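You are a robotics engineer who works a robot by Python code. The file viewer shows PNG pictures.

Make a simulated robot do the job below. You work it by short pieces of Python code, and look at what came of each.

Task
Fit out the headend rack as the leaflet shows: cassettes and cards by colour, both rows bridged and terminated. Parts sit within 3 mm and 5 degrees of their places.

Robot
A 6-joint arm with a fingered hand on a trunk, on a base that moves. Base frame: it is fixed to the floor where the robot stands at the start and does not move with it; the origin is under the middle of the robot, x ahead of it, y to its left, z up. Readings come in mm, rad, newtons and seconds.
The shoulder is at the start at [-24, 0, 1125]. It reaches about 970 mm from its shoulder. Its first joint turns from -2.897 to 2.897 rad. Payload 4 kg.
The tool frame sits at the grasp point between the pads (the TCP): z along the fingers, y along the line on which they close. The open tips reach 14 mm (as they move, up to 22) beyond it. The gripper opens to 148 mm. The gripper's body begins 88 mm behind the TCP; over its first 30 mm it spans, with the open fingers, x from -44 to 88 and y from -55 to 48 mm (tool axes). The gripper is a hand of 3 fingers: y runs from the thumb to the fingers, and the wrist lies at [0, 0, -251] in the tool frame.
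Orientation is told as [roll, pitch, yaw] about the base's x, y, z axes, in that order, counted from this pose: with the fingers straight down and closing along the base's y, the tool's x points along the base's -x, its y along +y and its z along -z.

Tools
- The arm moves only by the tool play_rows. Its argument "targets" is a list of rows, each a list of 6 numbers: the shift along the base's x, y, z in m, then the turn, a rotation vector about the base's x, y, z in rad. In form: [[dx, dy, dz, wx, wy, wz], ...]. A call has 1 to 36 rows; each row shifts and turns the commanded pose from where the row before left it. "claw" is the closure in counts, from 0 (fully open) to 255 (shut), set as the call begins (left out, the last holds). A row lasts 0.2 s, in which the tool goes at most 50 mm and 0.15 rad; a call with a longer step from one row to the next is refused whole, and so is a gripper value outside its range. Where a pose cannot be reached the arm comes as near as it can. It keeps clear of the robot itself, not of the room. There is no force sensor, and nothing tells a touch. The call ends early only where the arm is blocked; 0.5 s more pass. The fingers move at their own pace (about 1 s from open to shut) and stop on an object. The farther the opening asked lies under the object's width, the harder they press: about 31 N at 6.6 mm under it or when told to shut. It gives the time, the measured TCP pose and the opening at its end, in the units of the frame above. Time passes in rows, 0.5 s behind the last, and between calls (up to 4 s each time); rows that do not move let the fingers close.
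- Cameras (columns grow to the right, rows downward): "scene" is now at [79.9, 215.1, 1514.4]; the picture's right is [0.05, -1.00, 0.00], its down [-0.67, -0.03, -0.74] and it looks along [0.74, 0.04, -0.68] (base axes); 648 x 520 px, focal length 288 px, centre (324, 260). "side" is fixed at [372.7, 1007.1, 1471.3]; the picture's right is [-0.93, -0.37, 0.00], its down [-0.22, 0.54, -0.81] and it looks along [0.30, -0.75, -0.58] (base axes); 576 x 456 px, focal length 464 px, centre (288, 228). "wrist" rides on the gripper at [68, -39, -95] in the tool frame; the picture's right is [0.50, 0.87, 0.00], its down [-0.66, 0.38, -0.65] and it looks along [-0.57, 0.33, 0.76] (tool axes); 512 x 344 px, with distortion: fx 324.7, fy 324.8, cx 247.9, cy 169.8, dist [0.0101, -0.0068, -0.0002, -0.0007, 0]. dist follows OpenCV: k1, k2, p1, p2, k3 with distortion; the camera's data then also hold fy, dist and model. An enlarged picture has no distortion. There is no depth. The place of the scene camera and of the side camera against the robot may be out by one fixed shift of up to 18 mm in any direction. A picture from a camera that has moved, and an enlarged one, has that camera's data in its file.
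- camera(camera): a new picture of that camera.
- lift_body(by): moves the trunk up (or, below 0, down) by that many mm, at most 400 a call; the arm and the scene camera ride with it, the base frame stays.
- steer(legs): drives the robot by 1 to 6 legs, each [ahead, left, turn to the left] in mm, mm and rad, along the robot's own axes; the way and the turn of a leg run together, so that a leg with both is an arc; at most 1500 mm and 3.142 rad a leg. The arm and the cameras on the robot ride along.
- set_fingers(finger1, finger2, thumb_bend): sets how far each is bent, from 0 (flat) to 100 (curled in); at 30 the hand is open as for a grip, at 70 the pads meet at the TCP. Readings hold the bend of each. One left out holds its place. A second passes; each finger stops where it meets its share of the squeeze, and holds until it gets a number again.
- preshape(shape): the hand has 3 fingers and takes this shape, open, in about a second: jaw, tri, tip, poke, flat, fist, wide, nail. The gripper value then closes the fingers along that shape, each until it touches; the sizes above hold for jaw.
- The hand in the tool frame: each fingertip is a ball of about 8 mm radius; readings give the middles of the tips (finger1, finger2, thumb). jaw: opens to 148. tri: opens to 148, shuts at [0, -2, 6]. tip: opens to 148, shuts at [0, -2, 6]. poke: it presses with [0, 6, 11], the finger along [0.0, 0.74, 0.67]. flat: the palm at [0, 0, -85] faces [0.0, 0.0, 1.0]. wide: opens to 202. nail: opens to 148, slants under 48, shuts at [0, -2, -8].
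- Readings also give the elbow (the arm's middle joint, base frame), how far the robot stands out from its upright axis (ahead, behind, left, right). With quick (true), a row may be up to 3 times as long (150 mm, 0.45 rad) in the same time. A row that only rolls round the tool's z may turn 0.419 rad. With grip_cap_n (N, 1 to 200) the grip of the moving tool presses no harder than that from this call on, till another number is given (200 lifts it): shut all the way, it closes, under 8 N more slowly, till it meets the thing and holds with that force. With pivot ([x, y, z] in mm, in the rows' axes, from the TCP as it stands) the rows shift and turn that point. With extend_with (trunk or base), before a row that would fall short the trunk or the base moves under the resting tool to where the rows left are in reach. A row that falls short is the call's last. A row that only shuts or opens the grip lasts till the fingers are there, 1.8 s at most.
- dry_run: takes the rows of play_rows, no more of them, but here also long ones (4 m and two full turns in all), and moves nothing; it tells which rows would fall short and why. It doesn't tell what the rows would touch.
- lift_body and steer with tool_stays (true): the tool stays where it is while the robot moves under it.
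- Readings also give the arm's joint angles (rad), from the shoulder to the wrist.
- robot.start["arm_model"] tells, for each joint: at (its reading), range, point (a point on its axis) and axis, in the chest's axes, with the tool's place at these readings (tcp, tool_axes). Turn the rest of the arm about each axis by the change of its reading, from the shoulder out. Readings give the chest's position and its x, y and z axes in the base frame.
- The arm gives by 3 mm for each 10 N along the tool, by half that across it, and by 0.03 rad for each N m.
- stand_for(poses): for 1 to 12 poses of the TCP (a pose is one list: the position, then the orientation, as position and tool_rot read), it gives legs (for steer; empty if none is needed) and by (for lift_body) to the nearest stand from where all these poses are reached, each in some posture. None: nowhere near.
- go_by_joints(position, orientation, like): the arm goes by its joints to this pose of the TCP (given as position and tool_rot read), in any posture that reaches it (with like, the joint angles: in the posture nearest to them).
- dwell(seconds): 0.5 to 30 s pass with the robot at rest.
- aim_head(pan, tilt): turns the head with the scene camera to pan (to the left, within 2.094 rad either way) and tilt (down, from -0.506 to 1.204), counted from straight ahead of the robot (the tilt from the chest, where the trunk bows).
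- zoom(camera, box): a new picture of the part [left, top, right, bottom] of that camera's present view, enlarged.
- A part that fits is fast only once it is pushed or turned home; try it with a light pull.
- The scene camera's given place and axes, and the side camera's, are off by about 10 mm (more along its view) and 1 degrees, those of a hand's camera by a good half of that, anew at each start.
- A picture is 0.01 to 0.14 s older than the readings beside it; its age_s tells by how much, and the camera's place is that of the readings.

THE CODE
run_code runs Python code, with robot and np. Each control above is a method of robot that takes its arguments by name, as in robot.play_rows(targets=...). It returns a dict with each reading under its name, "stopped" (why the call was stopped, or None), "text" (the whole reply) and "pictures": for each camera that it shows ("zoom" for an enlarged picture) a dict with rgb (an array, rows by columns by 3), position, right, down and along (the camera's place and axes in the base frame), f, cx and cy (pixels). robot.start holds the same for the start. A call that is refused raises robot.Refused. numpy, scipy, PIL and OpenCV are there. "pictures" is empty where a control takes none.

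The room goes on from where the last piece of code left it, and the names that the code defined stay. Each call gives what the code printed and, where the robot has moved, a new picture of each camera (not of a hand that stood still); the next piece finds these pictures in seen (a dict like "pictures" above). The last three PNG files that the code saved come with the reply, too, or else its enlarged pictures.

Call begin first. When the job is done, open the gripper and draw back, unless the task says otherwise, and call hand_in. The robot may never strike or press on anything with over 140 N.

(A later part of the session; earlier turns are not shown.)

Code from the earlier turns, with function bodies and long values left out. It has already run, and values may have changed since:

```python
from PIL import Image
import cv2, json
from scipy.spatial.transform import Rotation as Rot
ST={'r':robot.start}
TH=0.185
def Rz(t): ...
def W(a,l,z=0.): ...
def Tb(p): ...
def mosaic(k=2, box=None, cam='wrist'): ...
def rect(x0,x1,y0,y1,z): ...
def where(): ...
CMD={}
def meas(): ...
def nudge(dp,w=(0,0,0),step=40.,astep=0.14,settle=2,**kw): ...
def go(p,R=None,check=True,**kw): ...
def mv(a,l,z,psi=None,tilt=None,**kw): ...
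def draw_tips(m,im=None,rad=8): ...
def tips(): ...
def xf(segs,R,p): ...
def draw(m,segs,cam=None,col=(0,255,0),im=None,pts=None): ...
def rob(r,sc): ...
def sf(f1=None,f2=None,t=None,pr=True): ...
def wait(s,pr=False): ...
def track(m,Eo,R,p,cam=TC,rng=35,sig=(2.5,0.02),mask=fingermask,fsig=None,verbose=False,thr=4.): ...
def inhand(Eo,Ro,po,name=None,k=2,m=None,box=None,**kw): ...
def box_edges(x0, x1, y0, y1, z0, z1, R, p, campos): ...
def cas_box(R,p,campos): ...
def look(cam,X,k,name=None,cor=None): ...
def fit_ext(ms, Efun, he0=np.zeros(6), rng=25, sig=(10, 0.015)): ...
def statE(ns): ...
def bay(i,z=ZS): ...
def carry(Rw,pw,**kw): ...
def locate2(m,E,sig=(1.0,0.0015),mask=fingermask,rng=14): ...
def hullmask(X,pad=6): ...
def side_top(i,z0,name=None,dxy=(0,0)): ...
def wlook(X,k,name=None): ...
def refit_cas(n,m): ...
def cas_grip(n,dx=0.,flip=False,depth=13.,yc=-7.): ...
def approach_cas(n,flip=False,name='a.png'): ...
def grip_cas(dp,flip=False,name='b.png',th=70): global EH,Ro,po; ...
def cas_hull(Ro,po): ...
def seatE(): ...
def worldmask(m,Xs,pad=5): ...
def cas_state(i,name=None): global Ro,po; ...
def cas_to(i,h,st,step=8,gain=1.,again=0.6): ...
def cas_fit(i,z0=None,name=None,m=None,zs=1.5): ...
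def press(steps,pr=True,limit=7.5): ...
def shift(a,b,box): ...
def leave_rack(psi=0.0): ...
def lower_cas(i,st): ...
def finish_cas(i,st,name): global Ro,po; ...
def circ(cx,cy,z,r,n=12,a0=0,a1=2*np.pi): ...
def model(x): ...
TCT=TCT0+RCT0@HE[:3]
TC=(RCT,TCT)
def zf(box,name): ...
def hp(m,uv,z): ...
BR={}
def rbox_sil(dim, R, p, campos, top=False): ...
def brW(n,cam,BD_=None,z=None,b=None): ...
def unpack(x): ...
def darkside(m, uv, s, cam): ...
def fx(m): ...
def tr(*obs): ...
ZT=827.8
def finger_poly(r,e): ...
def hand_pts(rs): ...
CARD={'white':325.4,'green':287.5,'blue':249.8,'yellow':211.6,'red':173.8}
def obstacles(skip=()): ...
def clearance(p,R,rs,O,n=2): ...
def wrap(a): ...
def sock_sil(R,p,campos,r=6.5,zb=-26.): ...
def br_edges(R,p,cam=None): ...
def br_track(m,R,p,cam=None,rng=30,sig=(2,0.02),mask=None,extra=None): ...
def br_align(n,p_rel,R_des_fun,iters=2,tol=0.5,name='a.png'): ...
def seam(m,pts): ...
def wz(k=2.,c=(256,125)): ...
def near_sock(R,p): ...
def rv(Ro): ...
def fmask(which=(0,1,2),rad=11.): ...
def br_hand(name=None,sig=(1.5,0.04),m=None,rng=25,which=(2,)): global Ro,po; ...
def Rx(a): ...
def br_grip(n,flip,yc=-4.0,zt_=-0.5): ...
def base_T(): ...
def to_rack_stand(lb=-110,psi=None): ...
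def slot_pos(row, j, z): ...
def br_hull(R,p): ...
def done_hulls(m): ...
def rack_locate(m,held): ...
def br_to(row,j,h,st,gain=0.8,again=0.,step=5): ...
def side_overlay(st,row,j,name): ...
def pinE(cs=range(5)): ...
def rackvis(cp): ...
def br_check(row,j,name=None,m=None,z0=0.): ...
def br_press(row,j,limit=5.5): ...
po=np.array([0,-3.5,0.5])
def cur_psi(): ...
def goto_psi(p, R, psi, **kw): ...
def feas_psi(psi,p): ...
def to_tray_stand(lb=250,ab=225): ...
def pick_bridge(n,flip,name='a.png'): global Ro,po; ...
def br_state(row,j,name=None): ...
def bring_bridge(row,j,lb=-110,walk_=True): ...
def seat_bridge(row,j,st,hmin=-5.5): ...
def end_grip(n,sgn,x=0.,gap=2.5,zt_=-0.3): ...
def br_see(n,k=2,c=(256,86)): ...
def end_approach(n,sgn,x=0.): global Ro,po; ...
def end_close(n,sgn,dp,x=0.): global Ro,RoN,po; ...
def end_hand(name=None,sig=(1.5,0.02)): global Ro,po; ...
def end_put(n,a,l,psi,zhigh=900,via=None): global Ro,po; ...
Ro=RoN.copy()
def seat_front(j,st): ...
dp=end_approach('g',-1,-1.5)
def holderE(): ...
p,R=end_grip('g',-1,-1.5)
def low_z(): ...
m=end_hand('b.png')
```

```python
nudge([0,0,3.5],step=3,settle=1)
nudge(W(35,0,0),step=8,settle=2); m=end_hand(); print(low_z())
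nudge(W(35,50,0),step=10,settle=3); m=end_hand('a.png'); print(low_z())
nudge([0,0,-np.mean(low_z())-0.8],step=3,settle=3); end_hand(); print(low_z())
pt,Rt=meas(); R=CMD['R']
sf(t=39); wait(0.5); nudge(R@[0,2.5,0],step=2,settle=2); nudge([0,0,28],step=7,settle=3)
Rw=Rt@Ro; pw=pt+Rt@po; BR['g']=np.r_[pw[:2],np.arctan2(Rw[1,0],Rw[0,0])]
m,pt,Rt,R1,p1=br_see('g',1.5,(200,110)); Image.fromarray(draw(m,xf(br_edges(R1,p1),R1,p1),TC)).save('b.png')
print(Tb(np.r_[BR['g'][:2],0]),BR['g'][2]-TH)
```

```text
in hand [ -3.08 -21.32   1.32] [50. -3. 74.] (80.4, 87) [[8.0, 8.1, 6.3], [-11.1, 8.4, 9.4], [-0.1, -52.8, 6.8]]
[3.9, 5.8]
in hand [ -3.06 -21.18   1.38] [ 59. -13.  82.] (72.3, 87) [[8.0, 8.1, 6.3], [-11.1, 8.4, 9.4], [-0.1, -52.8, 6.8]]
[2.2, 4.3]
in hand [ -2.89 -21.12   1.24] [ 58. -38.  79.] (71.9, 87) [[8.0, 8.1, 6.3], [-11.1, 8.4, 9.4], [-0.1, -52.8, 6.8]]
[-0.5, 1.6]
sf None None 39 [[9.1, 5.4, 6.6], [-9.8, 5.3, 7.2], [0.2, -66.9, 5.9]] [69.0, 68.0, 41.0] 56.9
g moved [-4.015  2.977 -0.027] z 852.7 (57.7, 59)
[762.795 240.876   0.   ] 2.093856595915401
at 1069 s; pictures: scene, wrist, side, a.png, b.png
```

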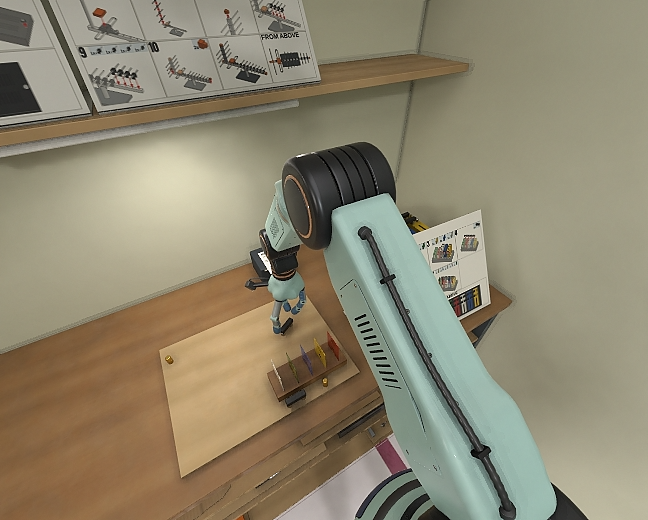

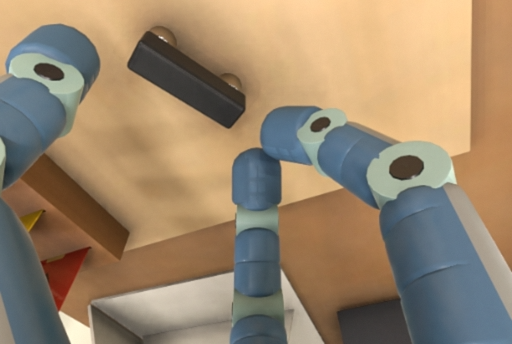

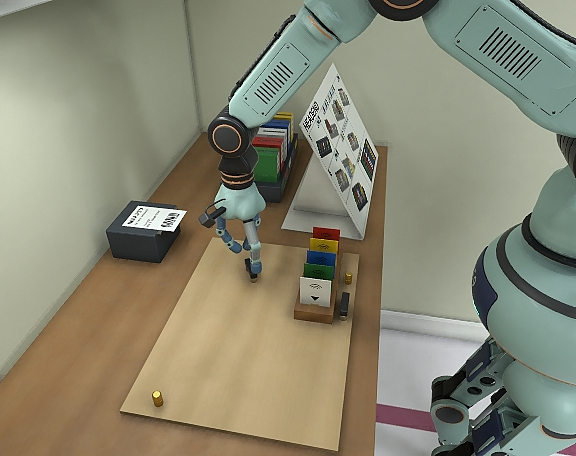

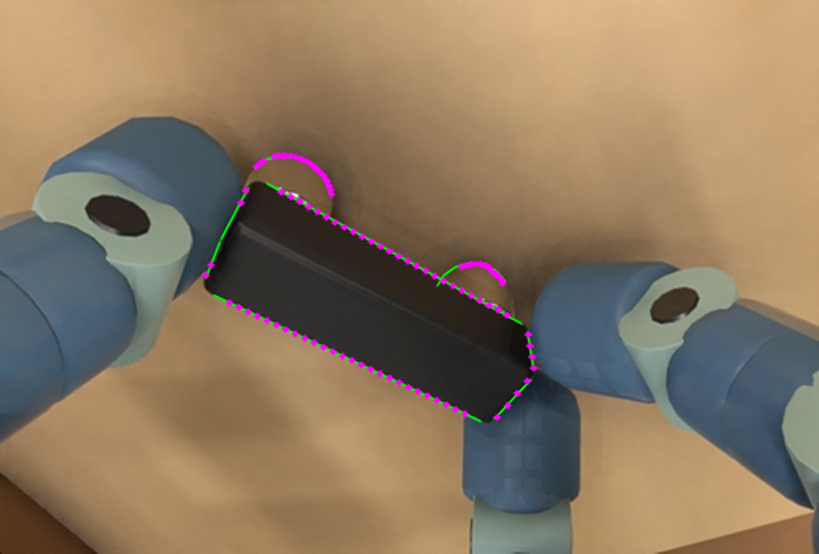

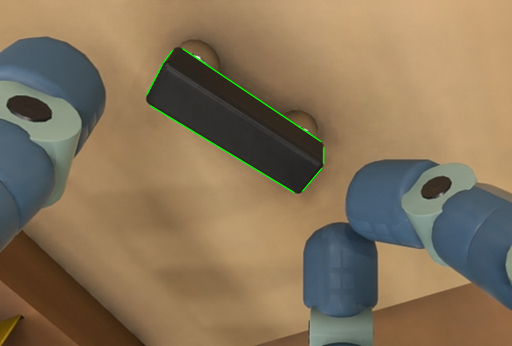

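```python
p=Tb(CMD['p']); mv(p[0],p[1],950,step=20)
pick_bridge('g',1,'c.png')
st=bring_bridge(1,1,lb=-110)
where()
```

```text
clear [(36.3, 'card_green'), (42.4, 'card_blue')]
g moved [1.211 0.338 0.   ] z 854.0 (53.0, 64)
g moved [-1.482  0.695  0.   ] z 853.2 (62.1, 73)
in hand [-0.52 -3.26 -0.04] [ 45. -13.   9.] (72.0, 92) [[24.1, 13.9, 6.1], [-25.6, 13.7, 5.4], [0.1, -27.9, 5.9]]
sf 64.5 64.5 67.5 [[17.4, 10.5, 5.4], [-17.2, 11.3, 5.6], [0.3, -14.0, 6.8]] [64.0, 64.0, 67.0] 15.5
in hand [ 0.1  -2.4  -0.85] [ 48.  -1. -29.] (61.7, 70) [[17.4, 10.5, 5.4], [-17.2, 11.3, 5.6], [0.3, -14.0, 6.8]]
in hand [ 0.09 -2.39 -0.82] [ 46.  -2. -30.] (59.9, 70) [[17.4, 10.5, 5.4], [-17.2, 11.3, 5.6], [0.3, -14.0, 6.8]]
base [ 238.153 -114.766] 0.181 t 1097.2
in hand [-0.13 -2.   -0.2 ] [ 54.  -8. -22.] (62.1, 71) [[17.4, 10.5, 5.4], [-17.2, 11.3, 5.6], [0.3, -14.0, 6.8]]
  hand [ 0.15 -0.07 -0.62] [7. 2. 5.] (43.8, 50) sockets [ 0.62  0.63 13.31] [ 0.67  0.63 13.44] rot [-4.  5.  1.] give [ 0.8  0.7 -1.6] (135.6, 143)
  hand [ 0.1  -0.21 -0.37] [-15.  -6.   4.] (44.7, 50) sockets [0.5  0.38 8.31] [0.57 0.38 8.18] rot [ 4. -2.  2.] give [ 1.1  0.9 -1.4] (130.8, 141)
  hand [ 0.08 -0.22 -0.33] [-17.  -7.   4.] (46.0, 51) sockets [ 0.85 -0.82  6.05] [ 0.92 -0.82  5.9 ] rot [ 4. -1.  2.] give [ 1.8 -0.1 -0.4] (131.3, 140)
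  hand [ 0.09 -0.21 -0.37] [-15.  -6.   4.] (44.9, 50) sockets [-0.   -0.23  5.19] [ 0.08 -0.23  4.97] rot [ 6. -2.  2.] give [ 1.5 -0.1 -0.3] (131.9, 140)
T [ 860.6 -170.   981. ] rpy [ 0.056  0.011 -1.555] w 15.5 q [0.091, 0.785, 0.0, 1.293, 0.028, 0.942, -0.124] t 1108.2
at 1108 s; pictures: scene, wrist, side, c.png, a.png, b.png
```

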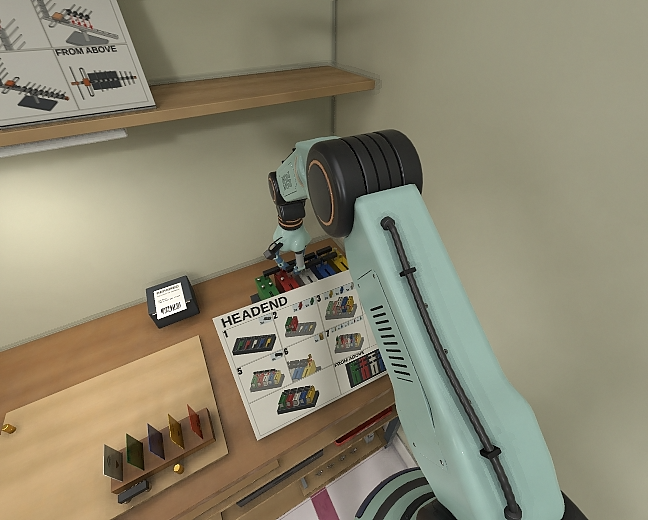

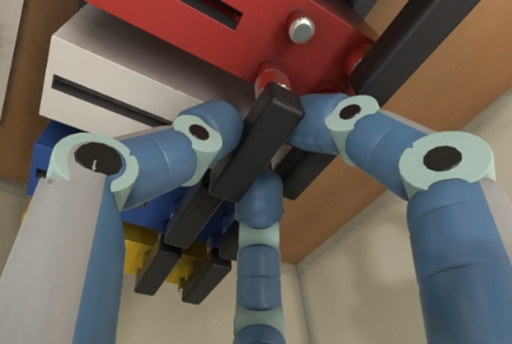

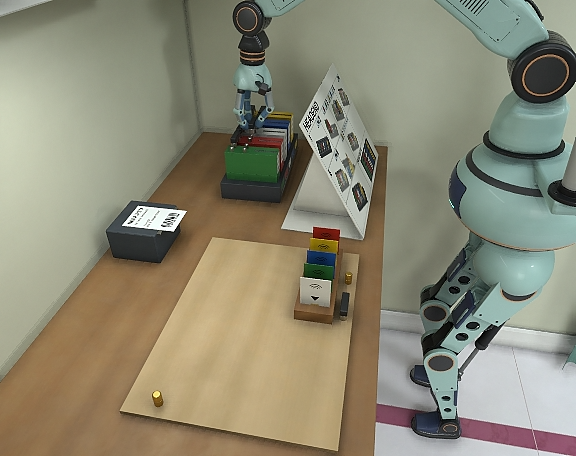

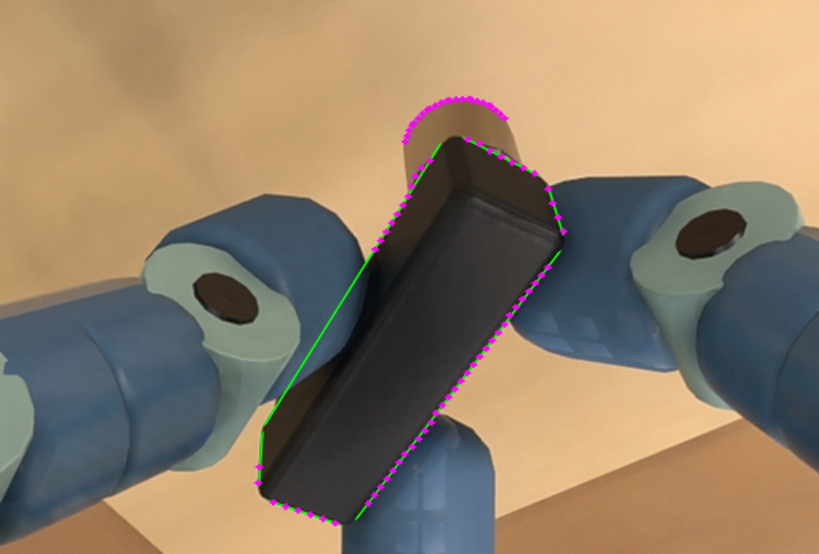

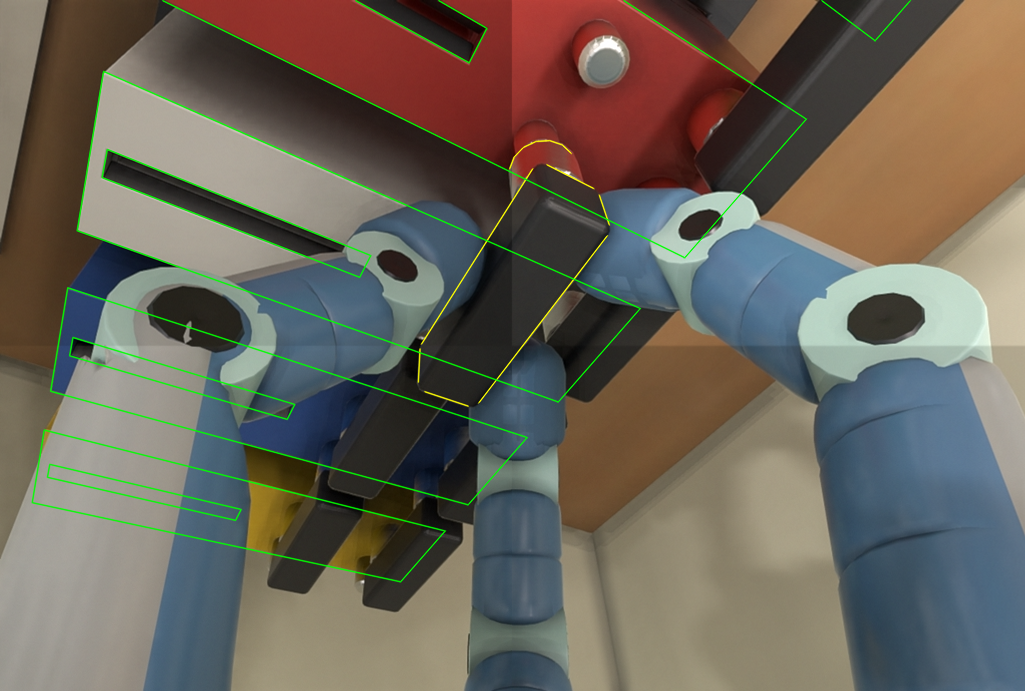

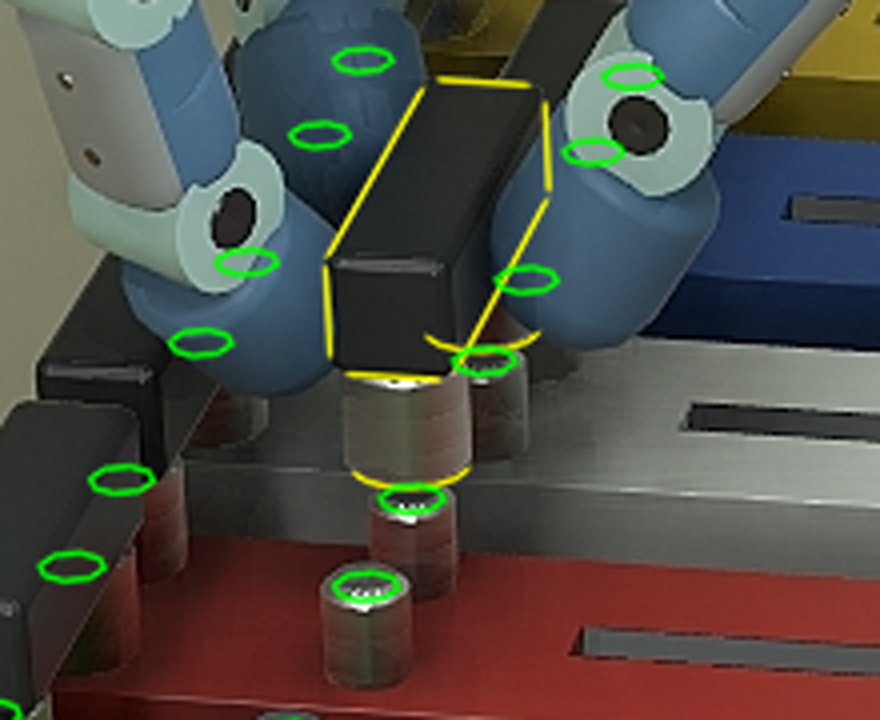

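```python
seat_front(1,st)
```

```text
hand [ 0.15 -0.29 -0.69] [-16.  -7.   3.] (43.4, 50) sockets [-0.92  0.2  -0.97] [-0.83  0.2  -1.14] rot [ 5. -2.  2.] give [ 0.6  0.3 -0.9] (130.9, 141)
  hand [ 0.1  -0.31 -0.5 ] [-18.  -7.   2.] (44.6, 50) sockets [-0.66  0.13 -4.85] [-0.57  0.13 -5.05] rot [ 6. -1.  3.] give [ 0.6  0.3 -1.5] (126.3, 138)
bridge 1 1 [ 0.13 -0.12  0.1 ] [-18. -16.  -0.] (43.7, 54)
cmd z 984.4 tcp 983.9 give -0.4 tips z [6.5 5.  6.5] xy [ 0.4 -0.4]
cmd z 981.4 tcp 984.1 give 2.7 tips z [6.3 5.5 6.5] xy [ 0.6 -0.1]
cmd z 978.4 tcp 983.7 give 5.4 tips z [6.3 5.5 6.5] xy [1.2 0.4]
cmd z 976.4 tcp 983.8 give 7.4 tips z [6.2 5.5 6.5] xy [1.  0.3]
shift px [ 0.94 -0.13]
bridge 1 1 [ 0.13 -0.31 -0.55] [-8. -7.  4.] (51.4, 58)
at 1129 s; pictures: scene, wrist, side, a.png, b.png, c.png
```

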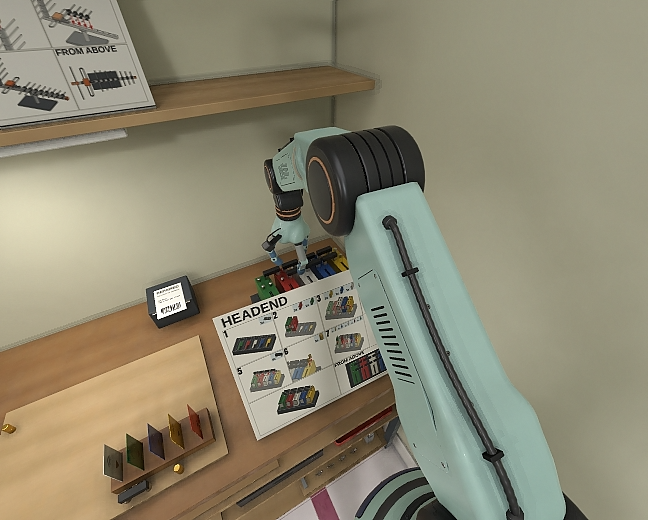

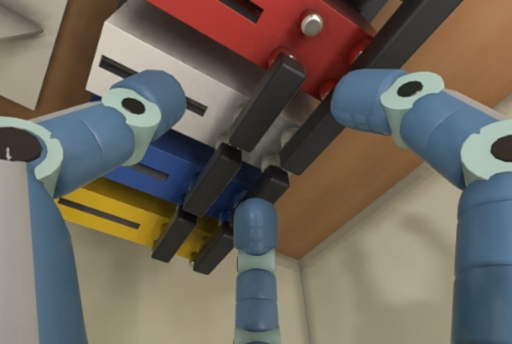

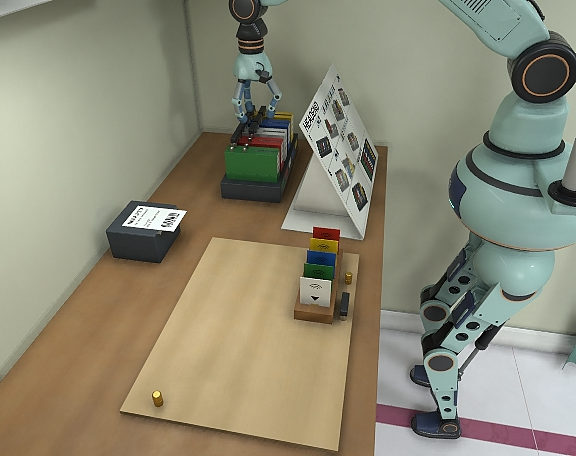

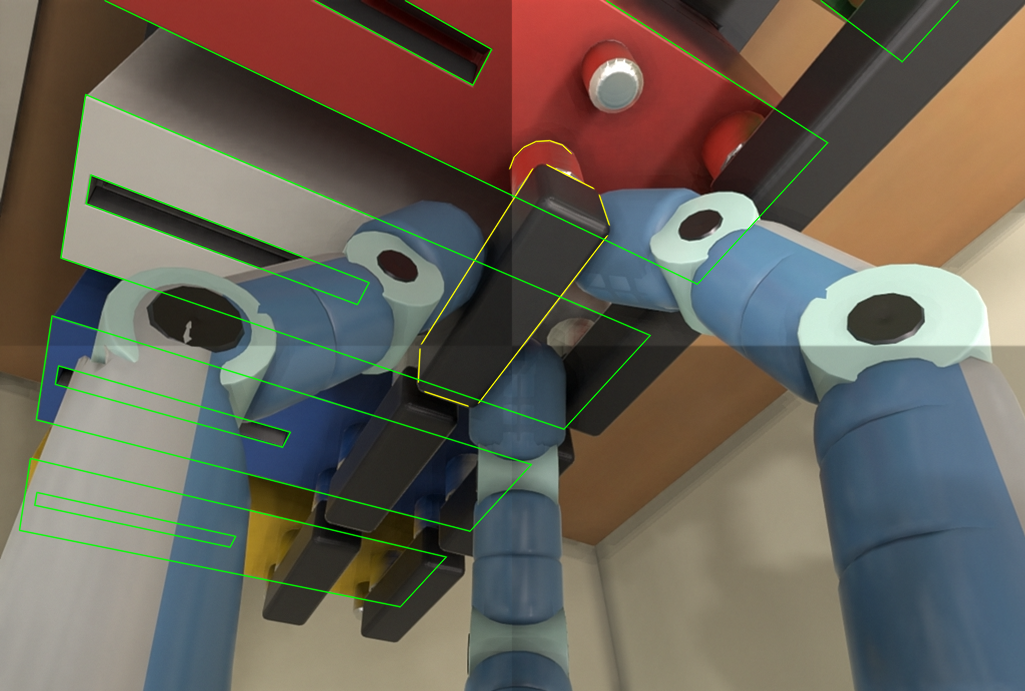

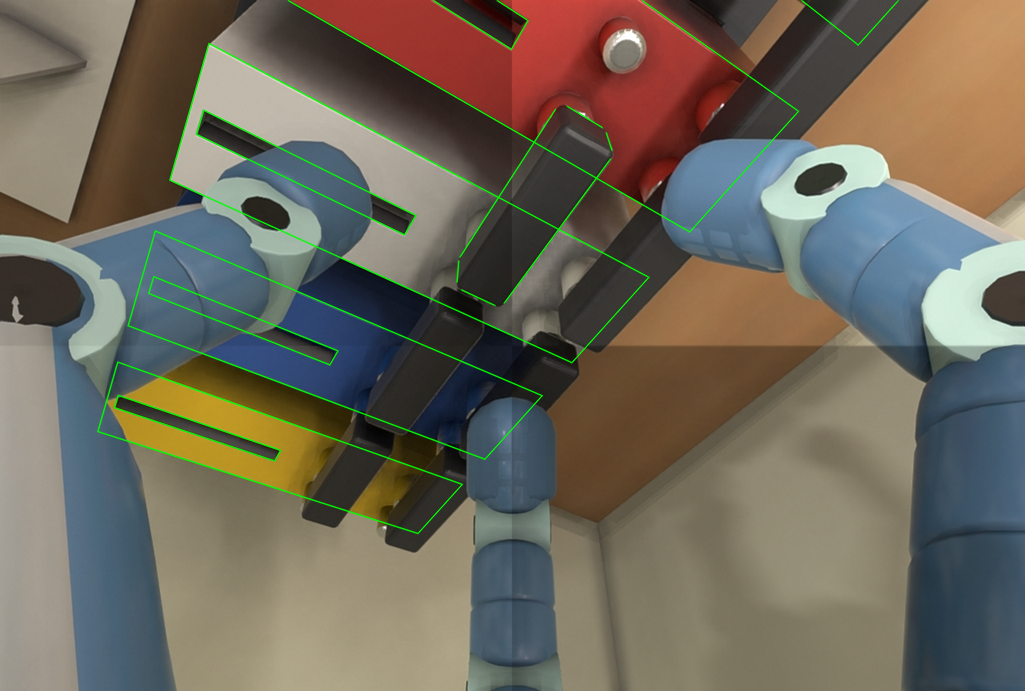

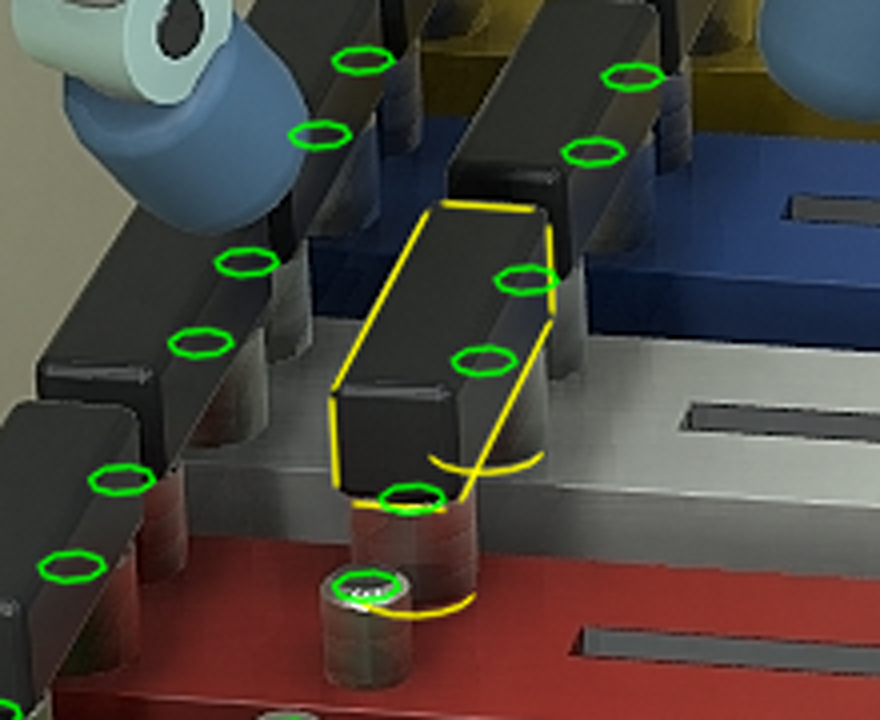

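```python
to_tray_stand(lb=290,ab=170)
for gap in (2.5,10,15,20):
    p,R=end_grip('f',1,0,gap=gap); print(gap,Tb(p),feas_psi(0,p),clearance(p,R,[10,10,min(82,64.5+gap)],obstacles(['f']),3))
where()
```

```text
base [163.628 288.321] 0.192 t 1138.3
2.5 [569.237 335.45  853.552] 0.0 [(-4.6, 'holder'), (10.8, 'card_white'), (14.4, 'card_green')]
10 [569.204 342.95  853.552] 0.0 [(-0.7, 'holder'), (14.3, 'card_green'), (17.3, 'card_white')]
15 [569.182 347.95  853.552] 0.0 [(3.4, 'holder'), (14.3, 'card_green'), (20.0, 'card_blue')]
20 [569.161 352.95  853.552] 0.0 [(7.7, 'holder'), (14.3, 'card_green'), (21.1, 'card_white')]
T [ 667.3  642.3 1030.1] rpy [ 0.001  0.002 -1.522] w 59.4 q [-0.606, 0.731, 0.0, 1.265, -0.042, 1.089, 0.583] t 1139.1
at 1139 s; pictures: scene, wrist, side
```

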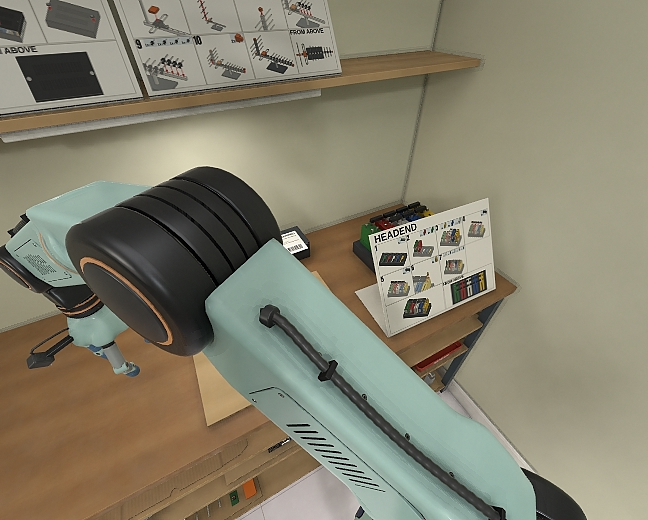

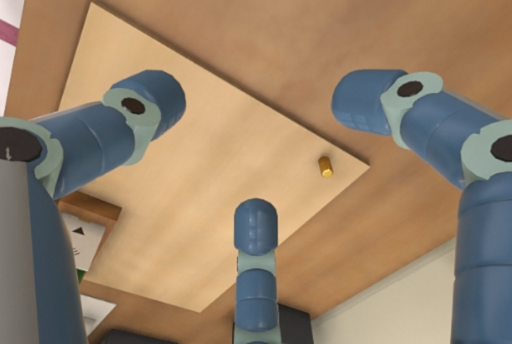

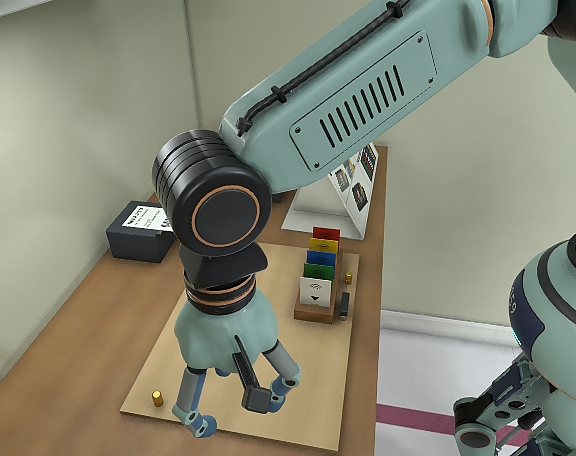

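```python
sf(69,69,28); wait(0.8)
GAP=18
p,R=end_grip('f',1,0,gap=GAP); psi=feas_psi(0,p)
mv(560,400,990,-0.7,step=35); goto_psi(np.r_[p[:2],965],R,psi); go(p+[0,0,36],R,step=15,settle=4)
m,pt,Rt,Ro,po=br_see('f',1.3,(180,110)); p,R=end_grip('f',1,0,gap=GAP)
Image.fromarray(draw(m,holderE(),im=draw_tips(m,draw(m,xf(br_edges(Ro,po),Ro,po),TC)))).save('a.png')
print(Tb(p-pt),tips()); where()
```

```text
sf 69 69 28 [[27.8, 16.2, 9.3], [-28.0, 16.8, 9.6], [0.0, -58.4, 7.3]] [56.0, 56.0, 46.0] 65.0
f moved [ 0.554  0.855 -0.002] z 852.8 (45.1, 53)
[  1.386   0.762 -34.942] r1 9.0 r2 10.0 rt 90.4 z [6.1 6.2 2.8] w 81.3
T [568.6 350.6 888.5] rpy [0.003 0.001 0.003] w 81.3 q [-0.133, 0.565, 0.0, 2.145, -0.012, 0.363, -1.422] t 1148.7
at 1149 s; pictures: scene, wrist, side, a.png
```

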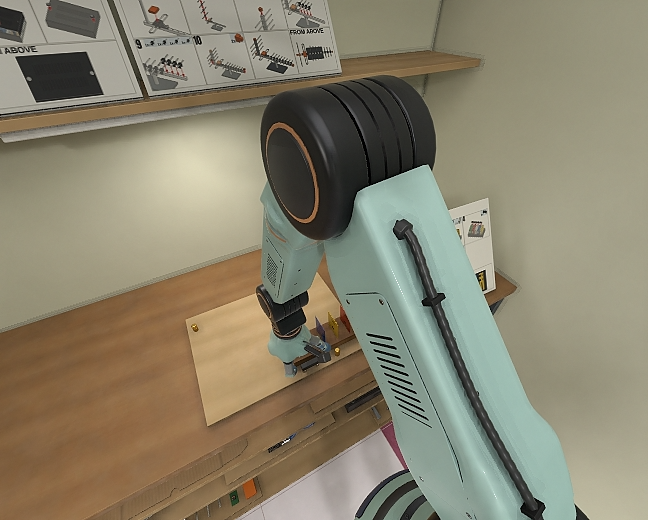

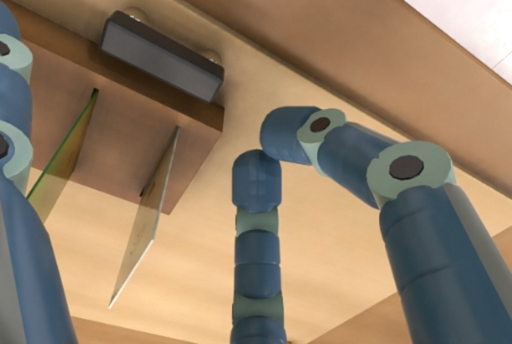

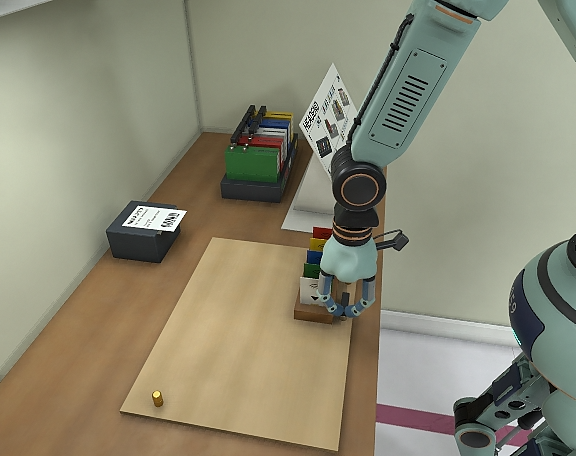

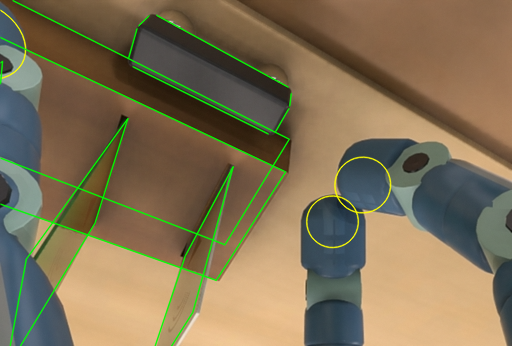

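```python
sf(t=30); wait(0.4)
dp=p-pt; RoN=R.T@Rz(BR['f'][2])
nudge(np.r_[dp[:2]*0.7,dp[2]+10],step=6,settle=3)
Ro=RoN.copy(); po=np.array([0,-44.5,10-0.3])
def end_hand2(name=None,sig=(1.5,0.02),k=1.3,c=(197,110)):
    global Ro,po
    m=wz(k,c); Ro,po=br_track(m,Ro,po,sig=sig,mask=fmask((0,1,2),9),rng=22,extra=lambda R,p: sock_sil(R,p,TCT))
    print('in hand',po.round(2),(Rot.from_matrix(Ro@RoN.T).as_rotvec()*1000).round(0),m['score'],ST['r']['fingertips'])
    if name: Image.fromarray(cv2.resize(draw(m,xf(br_edges(Ro,po)+sock_sil(Ro,po,TCT),Ro,po),TC,pts=m['pts']),None,fx=1.6,fy=1.6,interpolation=cv2.INTER_CUBIC)).save(name)
    return m
m=end_hand2(sig=(1.5,0.004))
nudge(CMD['R']@[po[0]*0.7,0,po[2]+1.0],step=4,settle=3); po=po*[0.3,1,0]+[0,0,-1]
m=end_hand2('a.png',sig=(1.5,0.004)); where()
```

```text
sf None None 30 [[7.6, 4.9, 6.1], [-8.8, 4.7, 6.2], [0.0, -88.6, 4.2]] [69.0, 68.0, 30.0] 79.6
Traceback (most recent call last):
  File "code112", line 2, in <module>
    sf(t=30); wait(0.4)
              ~~~~^^^^^
  File "code34", line 8, in wait
    r=upd(robot.dwell(seconds=s))
          ~~~~~~~~~~~^^^^^^^^^^^
Refused: 0.4 is not a number from 0.5 to 30
at 1150 s; pictures: scene, wrist, side
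```

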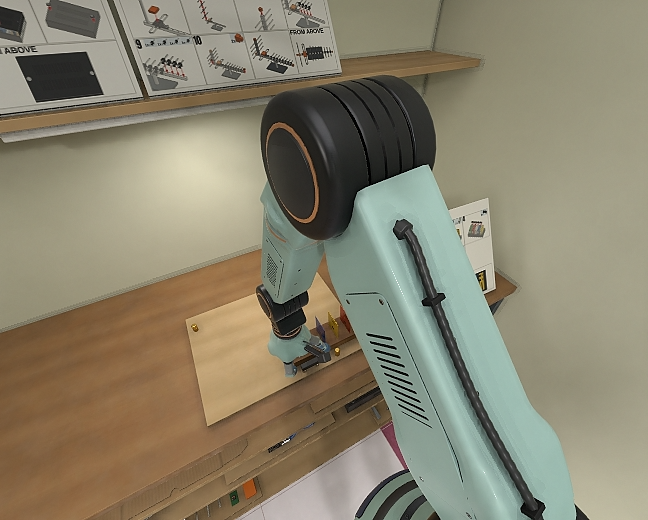

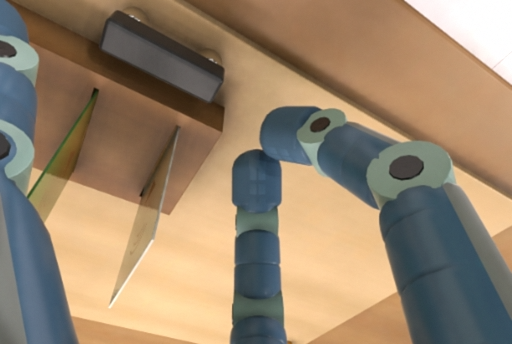

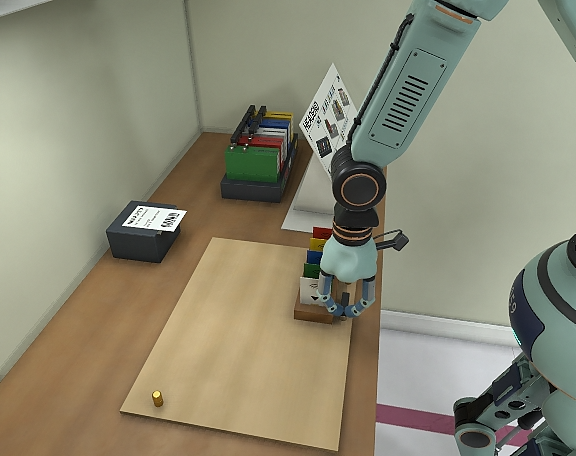

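```python
sf(t=33); wait(0.5)
dp=p-pt; RoN=R.T@Rz(BR['f'][2])
nudge(np.r_[dp[:2]*0.7,dp[2]+10],step=6,settle=3)
Ro=RoN.copy(); po=np.array([0,-44.5,10-0.3])
def end_hand2(name=None,sig=(1.5,0.02),k=1.3,c=(197,110)):
    global Ro,po
    m=wz(k,c); Ro,po=br_track(m,Ro,po,sig=sig,mask=fmask((0,1,2),9),rng=22,extra=lambda R,p: sock_sil(R,p,TCT))
    print('in hand',po.round(2),(Rot.from_matrix(Ro@RoN.T).as_rotvec()*1000).round(0),m['score'],ST['r']['fingertips'])
    if name: Image.fromarray(cv2.resize(draw(m,xf(br_edges(Ro,po)+sock_sil(Ro,po,TCT),Ro,po),TC,pts=m['pts']),None,fx=1.6,fy=1.6,interpolation=cv2.INTER_CUBIC)).save(name)
    return m
m=end_hand2(sig=(1.5,0.004))
nudge(CMD['R']@[po[0]*0.7,0,po[2]+1.0],step=4,settle=3); po=po*[0.3,1,0]+[0,0,-1]
m=end_hand2('a.png',sig=(1.5,0.004)); where()
```

```text
sf None None 33 [[7.6, 4.9, 6.1], [-8.8, 4.7, 6.2], [0.0, -85.7, 3.7]] [69.0, 68.0, 33.0] 75.6
in hand [  1.02 -44.83   9.76] [ 2. 11. -2.] (67.2, 87) [[7.6, 4.9, 6.1], [-8.8, 4.7, 6.2], [0.0, -82.9, 4.7]]
in hand [ -0.95 -43.68  -0.03] [ 3. 14. -1.] (69.9, 90) [[7.6, 4.9, 6.1], [-8.8, 4.7, 6.2], [0.0, -82.9, 4.7]]
T [568.5 349.8 854.1] rpy [0.003 0.001 0.003] w 73.7 q [-0.133, 0.656, 0.0, 2.131, -0.016, 0.288, -1.421] t 1155.1
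at 1155 s; pictures: scene, wrist, side, a.png
```

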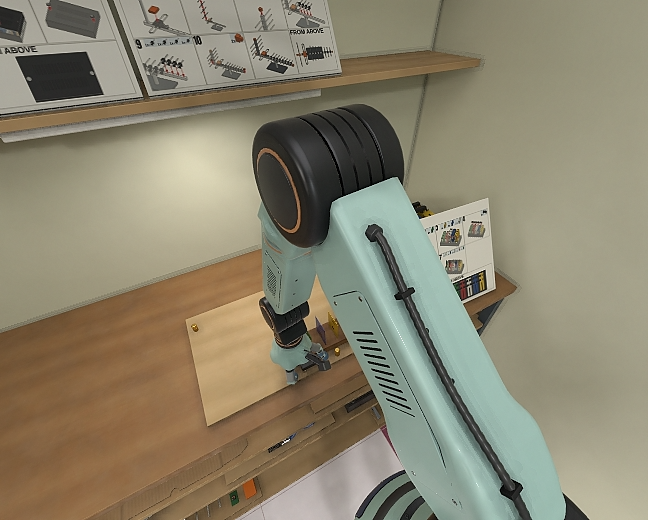

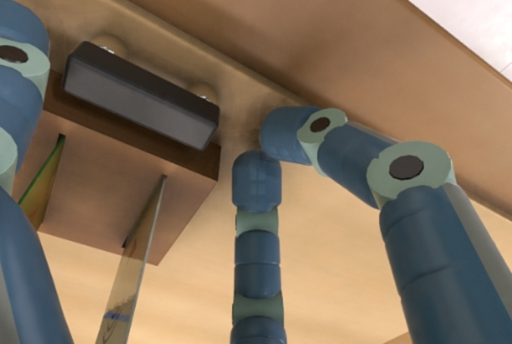

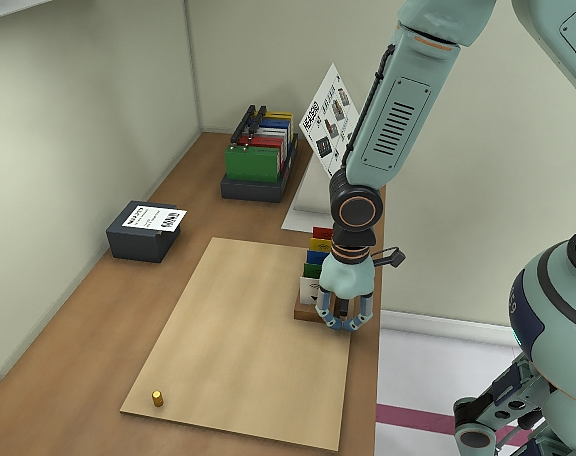

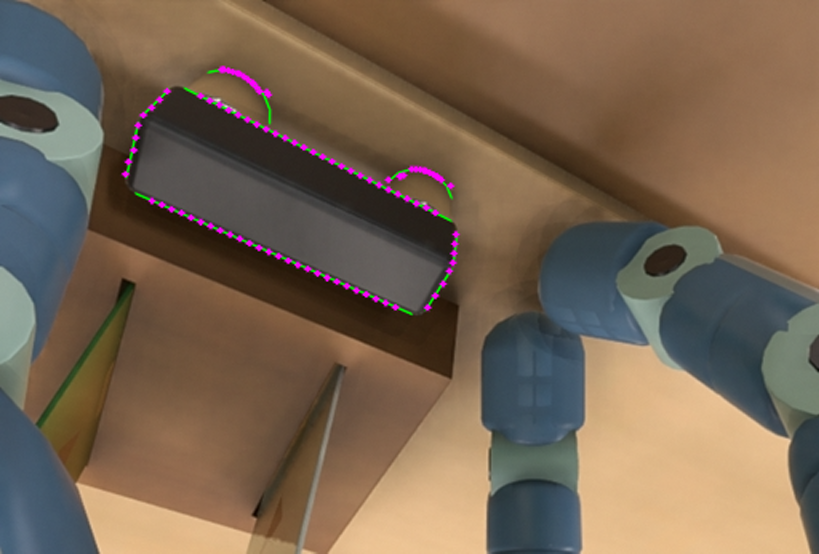

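```python
nudge(CMD['R']@[-0.8,0,0.8],step=4,settle=3); m=end_hand2(sig=(1.5,0.004))
for t in (35.5,37.5,39.5,41.5):
    r=sf(t=t); wait(0.5); rt=-ST['r']['fingertips'][2][1]
    po[1]=max(po[1],-rt+6.5+25); m=end_hand2('a.png',sig=(1.5,0.03))
    if abs(Rot.from_matrix(Ro@RoN.T).as_rotvec()[2])>0.1: break
```

```text
in hand [ -1.33 -44.77   1.58] [ 4. 12.  1.] (69.6, 90) [[7.6, 4.9, 6.1], [-8.8, 4.7, 6.2], [0.0, -82.9, 4.7]]
sf None None 35.5 [[7.6, 4.9, 6.1], [-8.8, 4.7, 6.2], [0.0, -82.9, 4.7]] [69.0, 68.0, 33.0] 73.7
in hand [ -0.29 -44.71   0.79] [  7. -54.  -2.] (72.5, 90) [[7.6, 4.9, 6.1], [-8.8, 4.7, 6.2], [0.0, -82.9, 4.7]]
sf None None 37.5 [[7.6, 4.9, 6.1], [-8.8, 4.7, 6.2], [-0.5, -76.2, 5.8]] [69.0, 68.0, 37.0] 65.9
in hand [  0.27 -39.68   0.29] [ -1. -70.  -8.] (69.5, 88) [[7.6, 4.9, 6.1], [-8.8, 4.7, 6.2], [-0.4, -73.5, 5.9]]
sf None None 39.5 [[7.6, 4.9, 6.1], [-8.8, 4.7, 6.2], [-0.3, -68.7, 6.0]] [69.0, 68.0, 40.0] 58.8
in hand [  1.11 -34.91  -0.67] [ 21. -89.   4.] (68.4, 87) [[7.6, 4.9, 6.1], [-8.8, 4.7, 6.2], [-0.3, -68.7, 6.0]]
sf None None 41.5 [[7.6, 4.9, 6.1], [-8.8, 4.7, 6.2], [-0.3, -63.1, 5.6]] [69.0, 68.0, 42.0] 53.9
in hand [  0.9  -30.6   -0.32] [  2. -82. -11.] (69.5, 86) [[7.6, 4.9, 6.1], [-8.8, 4.7, 6.2], [-0.3, -63.1, 5.6]]
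at 1162 s; pictures: scene, wrist, side, a.png
```

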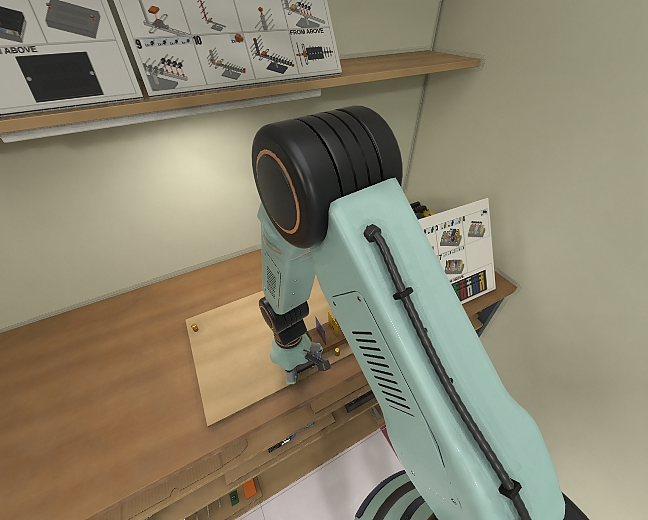

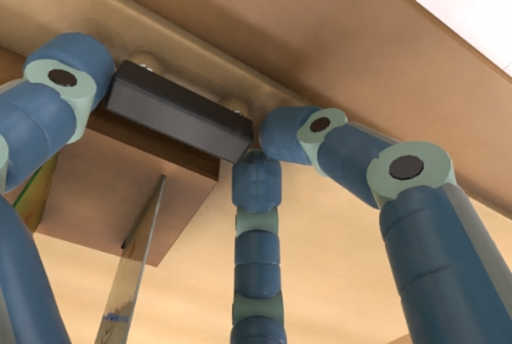

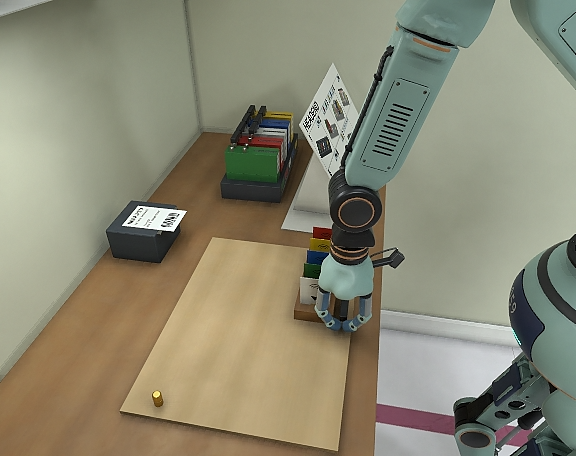

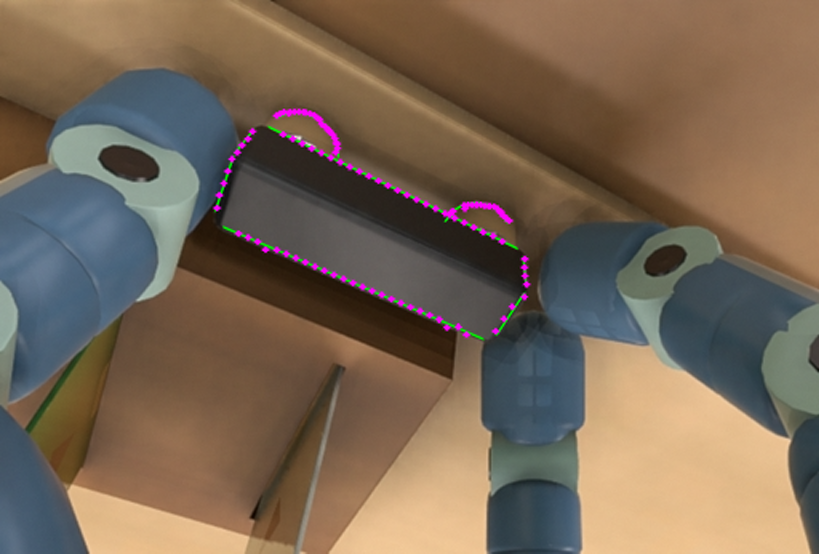

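```python
Ro=RoN.copy(); po=np.array([-1.,-30.6,1.]); m=end_hand2(sig=([1.5,1.5,1.5],[0.004,0.004,0.03]))
if abs(po[0]+0.3)>0.7 or po[2]>1:
    nudge(CMD['R']@[(po[0]+0.3)*0.9,0,max(0,po[2])*0.8],step=4,settle=3); Ro=RoN.copy(); m=end_hand2(sig=([1.5,1.5,1.5],[0.004,0.004,0.03]))
sf(t=43.5); sf(t=46.3); wait(0.6); po=po+[0,5,0]; end_hand('a.png')
nudge([0,0,4],step=2,settle=3); m=end_hand('b.png'); print(low_z())
```

```text
in hand [ -0.53 -30.74   0.87] [ -4.   3. -13.] (61.8, 85) [[7.6, 4.9, 6.1], [-8.8, 4.7, 6.2], [-0.3, -63.1, 5.6]]
sf None None 43.5 [[8.6, 4.9, 4.9], [-8.8, 4.7, 6.2], [-0.4, -58.9, 5.8]] [69.0, 68.0, 43.0] 49.6
sf None None 46.3 [[10.0, 6.8, 6.2], [-8.7, 7.1, 5.5], [-0.5, -53.9, 6.4]] [67.0, 68.0, 45.0] 47.1
in hand [ -0.59 -24.11   2.46] [ 33.   3. -78.] (56.9, 85) [[9.3, 7.8, 6.8], [-10.0, 5.1, 6.0], [-0.7, -53.4, 6.3]]
in hand [  2.02 -21.62   0.8 ] [  31.  -12. -120.] (73.3, 92) [[12.3, 8.4, 7.8], [-8.5, 6.1, 5.6], [-0.7, -53.4, 6.3]]
[0.7, -0.3]
at 1167 s; pictures: scene, wrist, side, a.png, b.png
```

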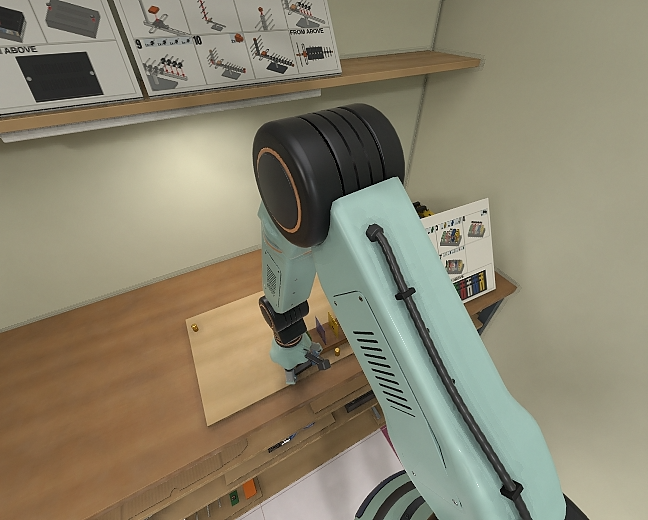

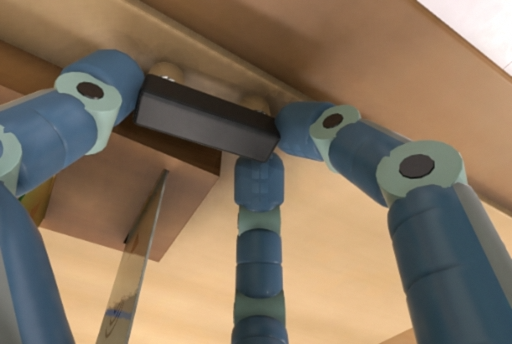

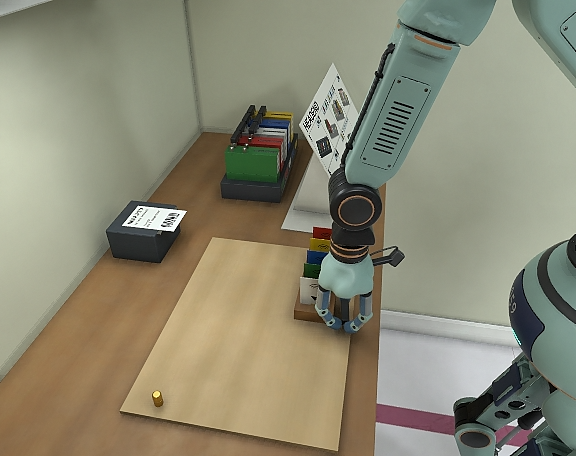

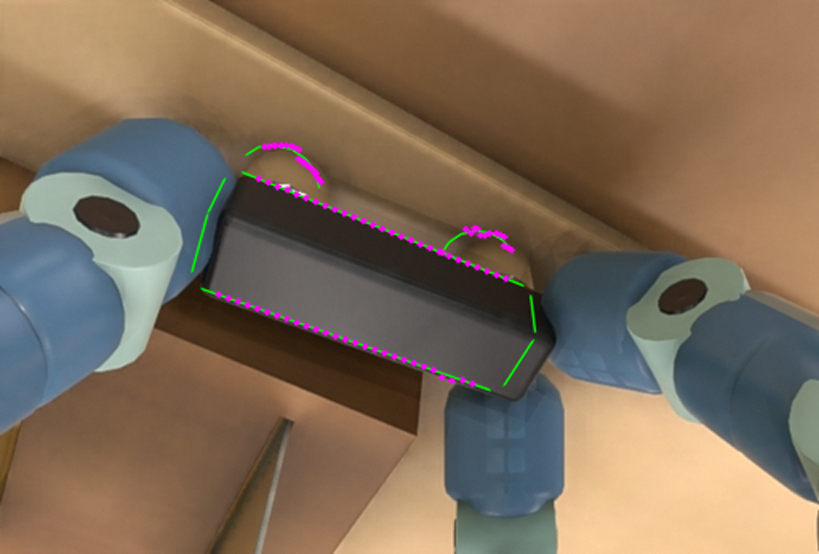

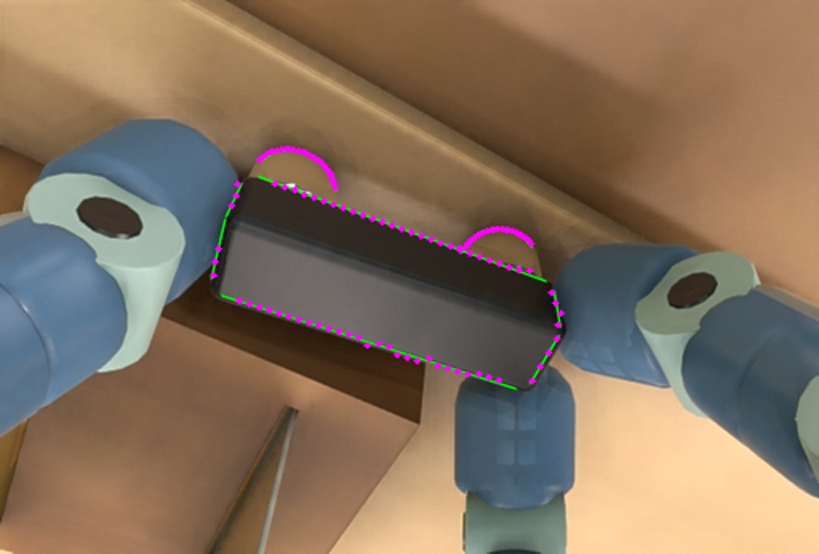

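```python
nudge(W(1,0,2),step=2,settle=2); m=end_hand(); print(low_z())
ok=True
for d in ((1,25,0),(0,50,0),(50,30,0),(50,20,0)):
    R1,p1=Ro.copy(),po.copy()
    nudge(W(*d),step=8,settle=2); m=end_hand('a.png'); lz=low_z(); print(lz)
    if np.linalg.norm(po-p1)>1.5 or m['score'][0]<0.6*m['score'][1]: ok=False; break
    if min(lz)>3 or min(lz)<0.3: nudge([0,0,1.5-min(lz)],step=2,settle=1)
where()
```

```text
in hand [  3.07 -21.37  -1.3 ] [  52.   -7. -115.] (82.0, 92) [[12.3, 8.4, 7.8], [-8.5, 6.1, 5.6], [-0.7, -53.4, 6.3]]
[5.4, 3.6]
in hand [  3.06 -21.34  -1.11] [  52.  -11. -117.] (83.4, 92) [[12.3, 8.4, 7.8], [-8.5, 6.1, 5.6], [-0.7, -53.4, 6.3]]
[6.6, 4.8]
in hand [  3.04 -21.32  -0.99] [  53.  -16. -115.] (73.0, 92) [[12.3, 8.4, 7.8], [-8.5, 6.1, 5.6], [-0.7, -53.4, 6.3]]
[3.5, 1.7]
in hand [  2.94 -21.39  -0.93] [  48.   -9. -119.] (77.0, 92) [[12.3, 8.4, 7.8], [-8.5, 6.1, 5.6], [-0.7, -53.4, 6.3]]
[2.7, 1.0]
in hand [  2.9  -21.43  -0.87] [  45.   -8. -121.] (77.5, 92) [[12.3, 8.4, 7.8], [-8.5, 6.1, 5.6], [-0.7, -53.4, 6.3]]
[2.0, 0.5]
T [670.8 473.2 853.8] rpy [0.003 0.001 0.003] w 47.8 q [-0.333, 0.84, 0.0, 1.649, -0.031, 0.588, -1.208] t 1177.6
at 1178 s; pictures: scene, wrist, side, a.png
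```

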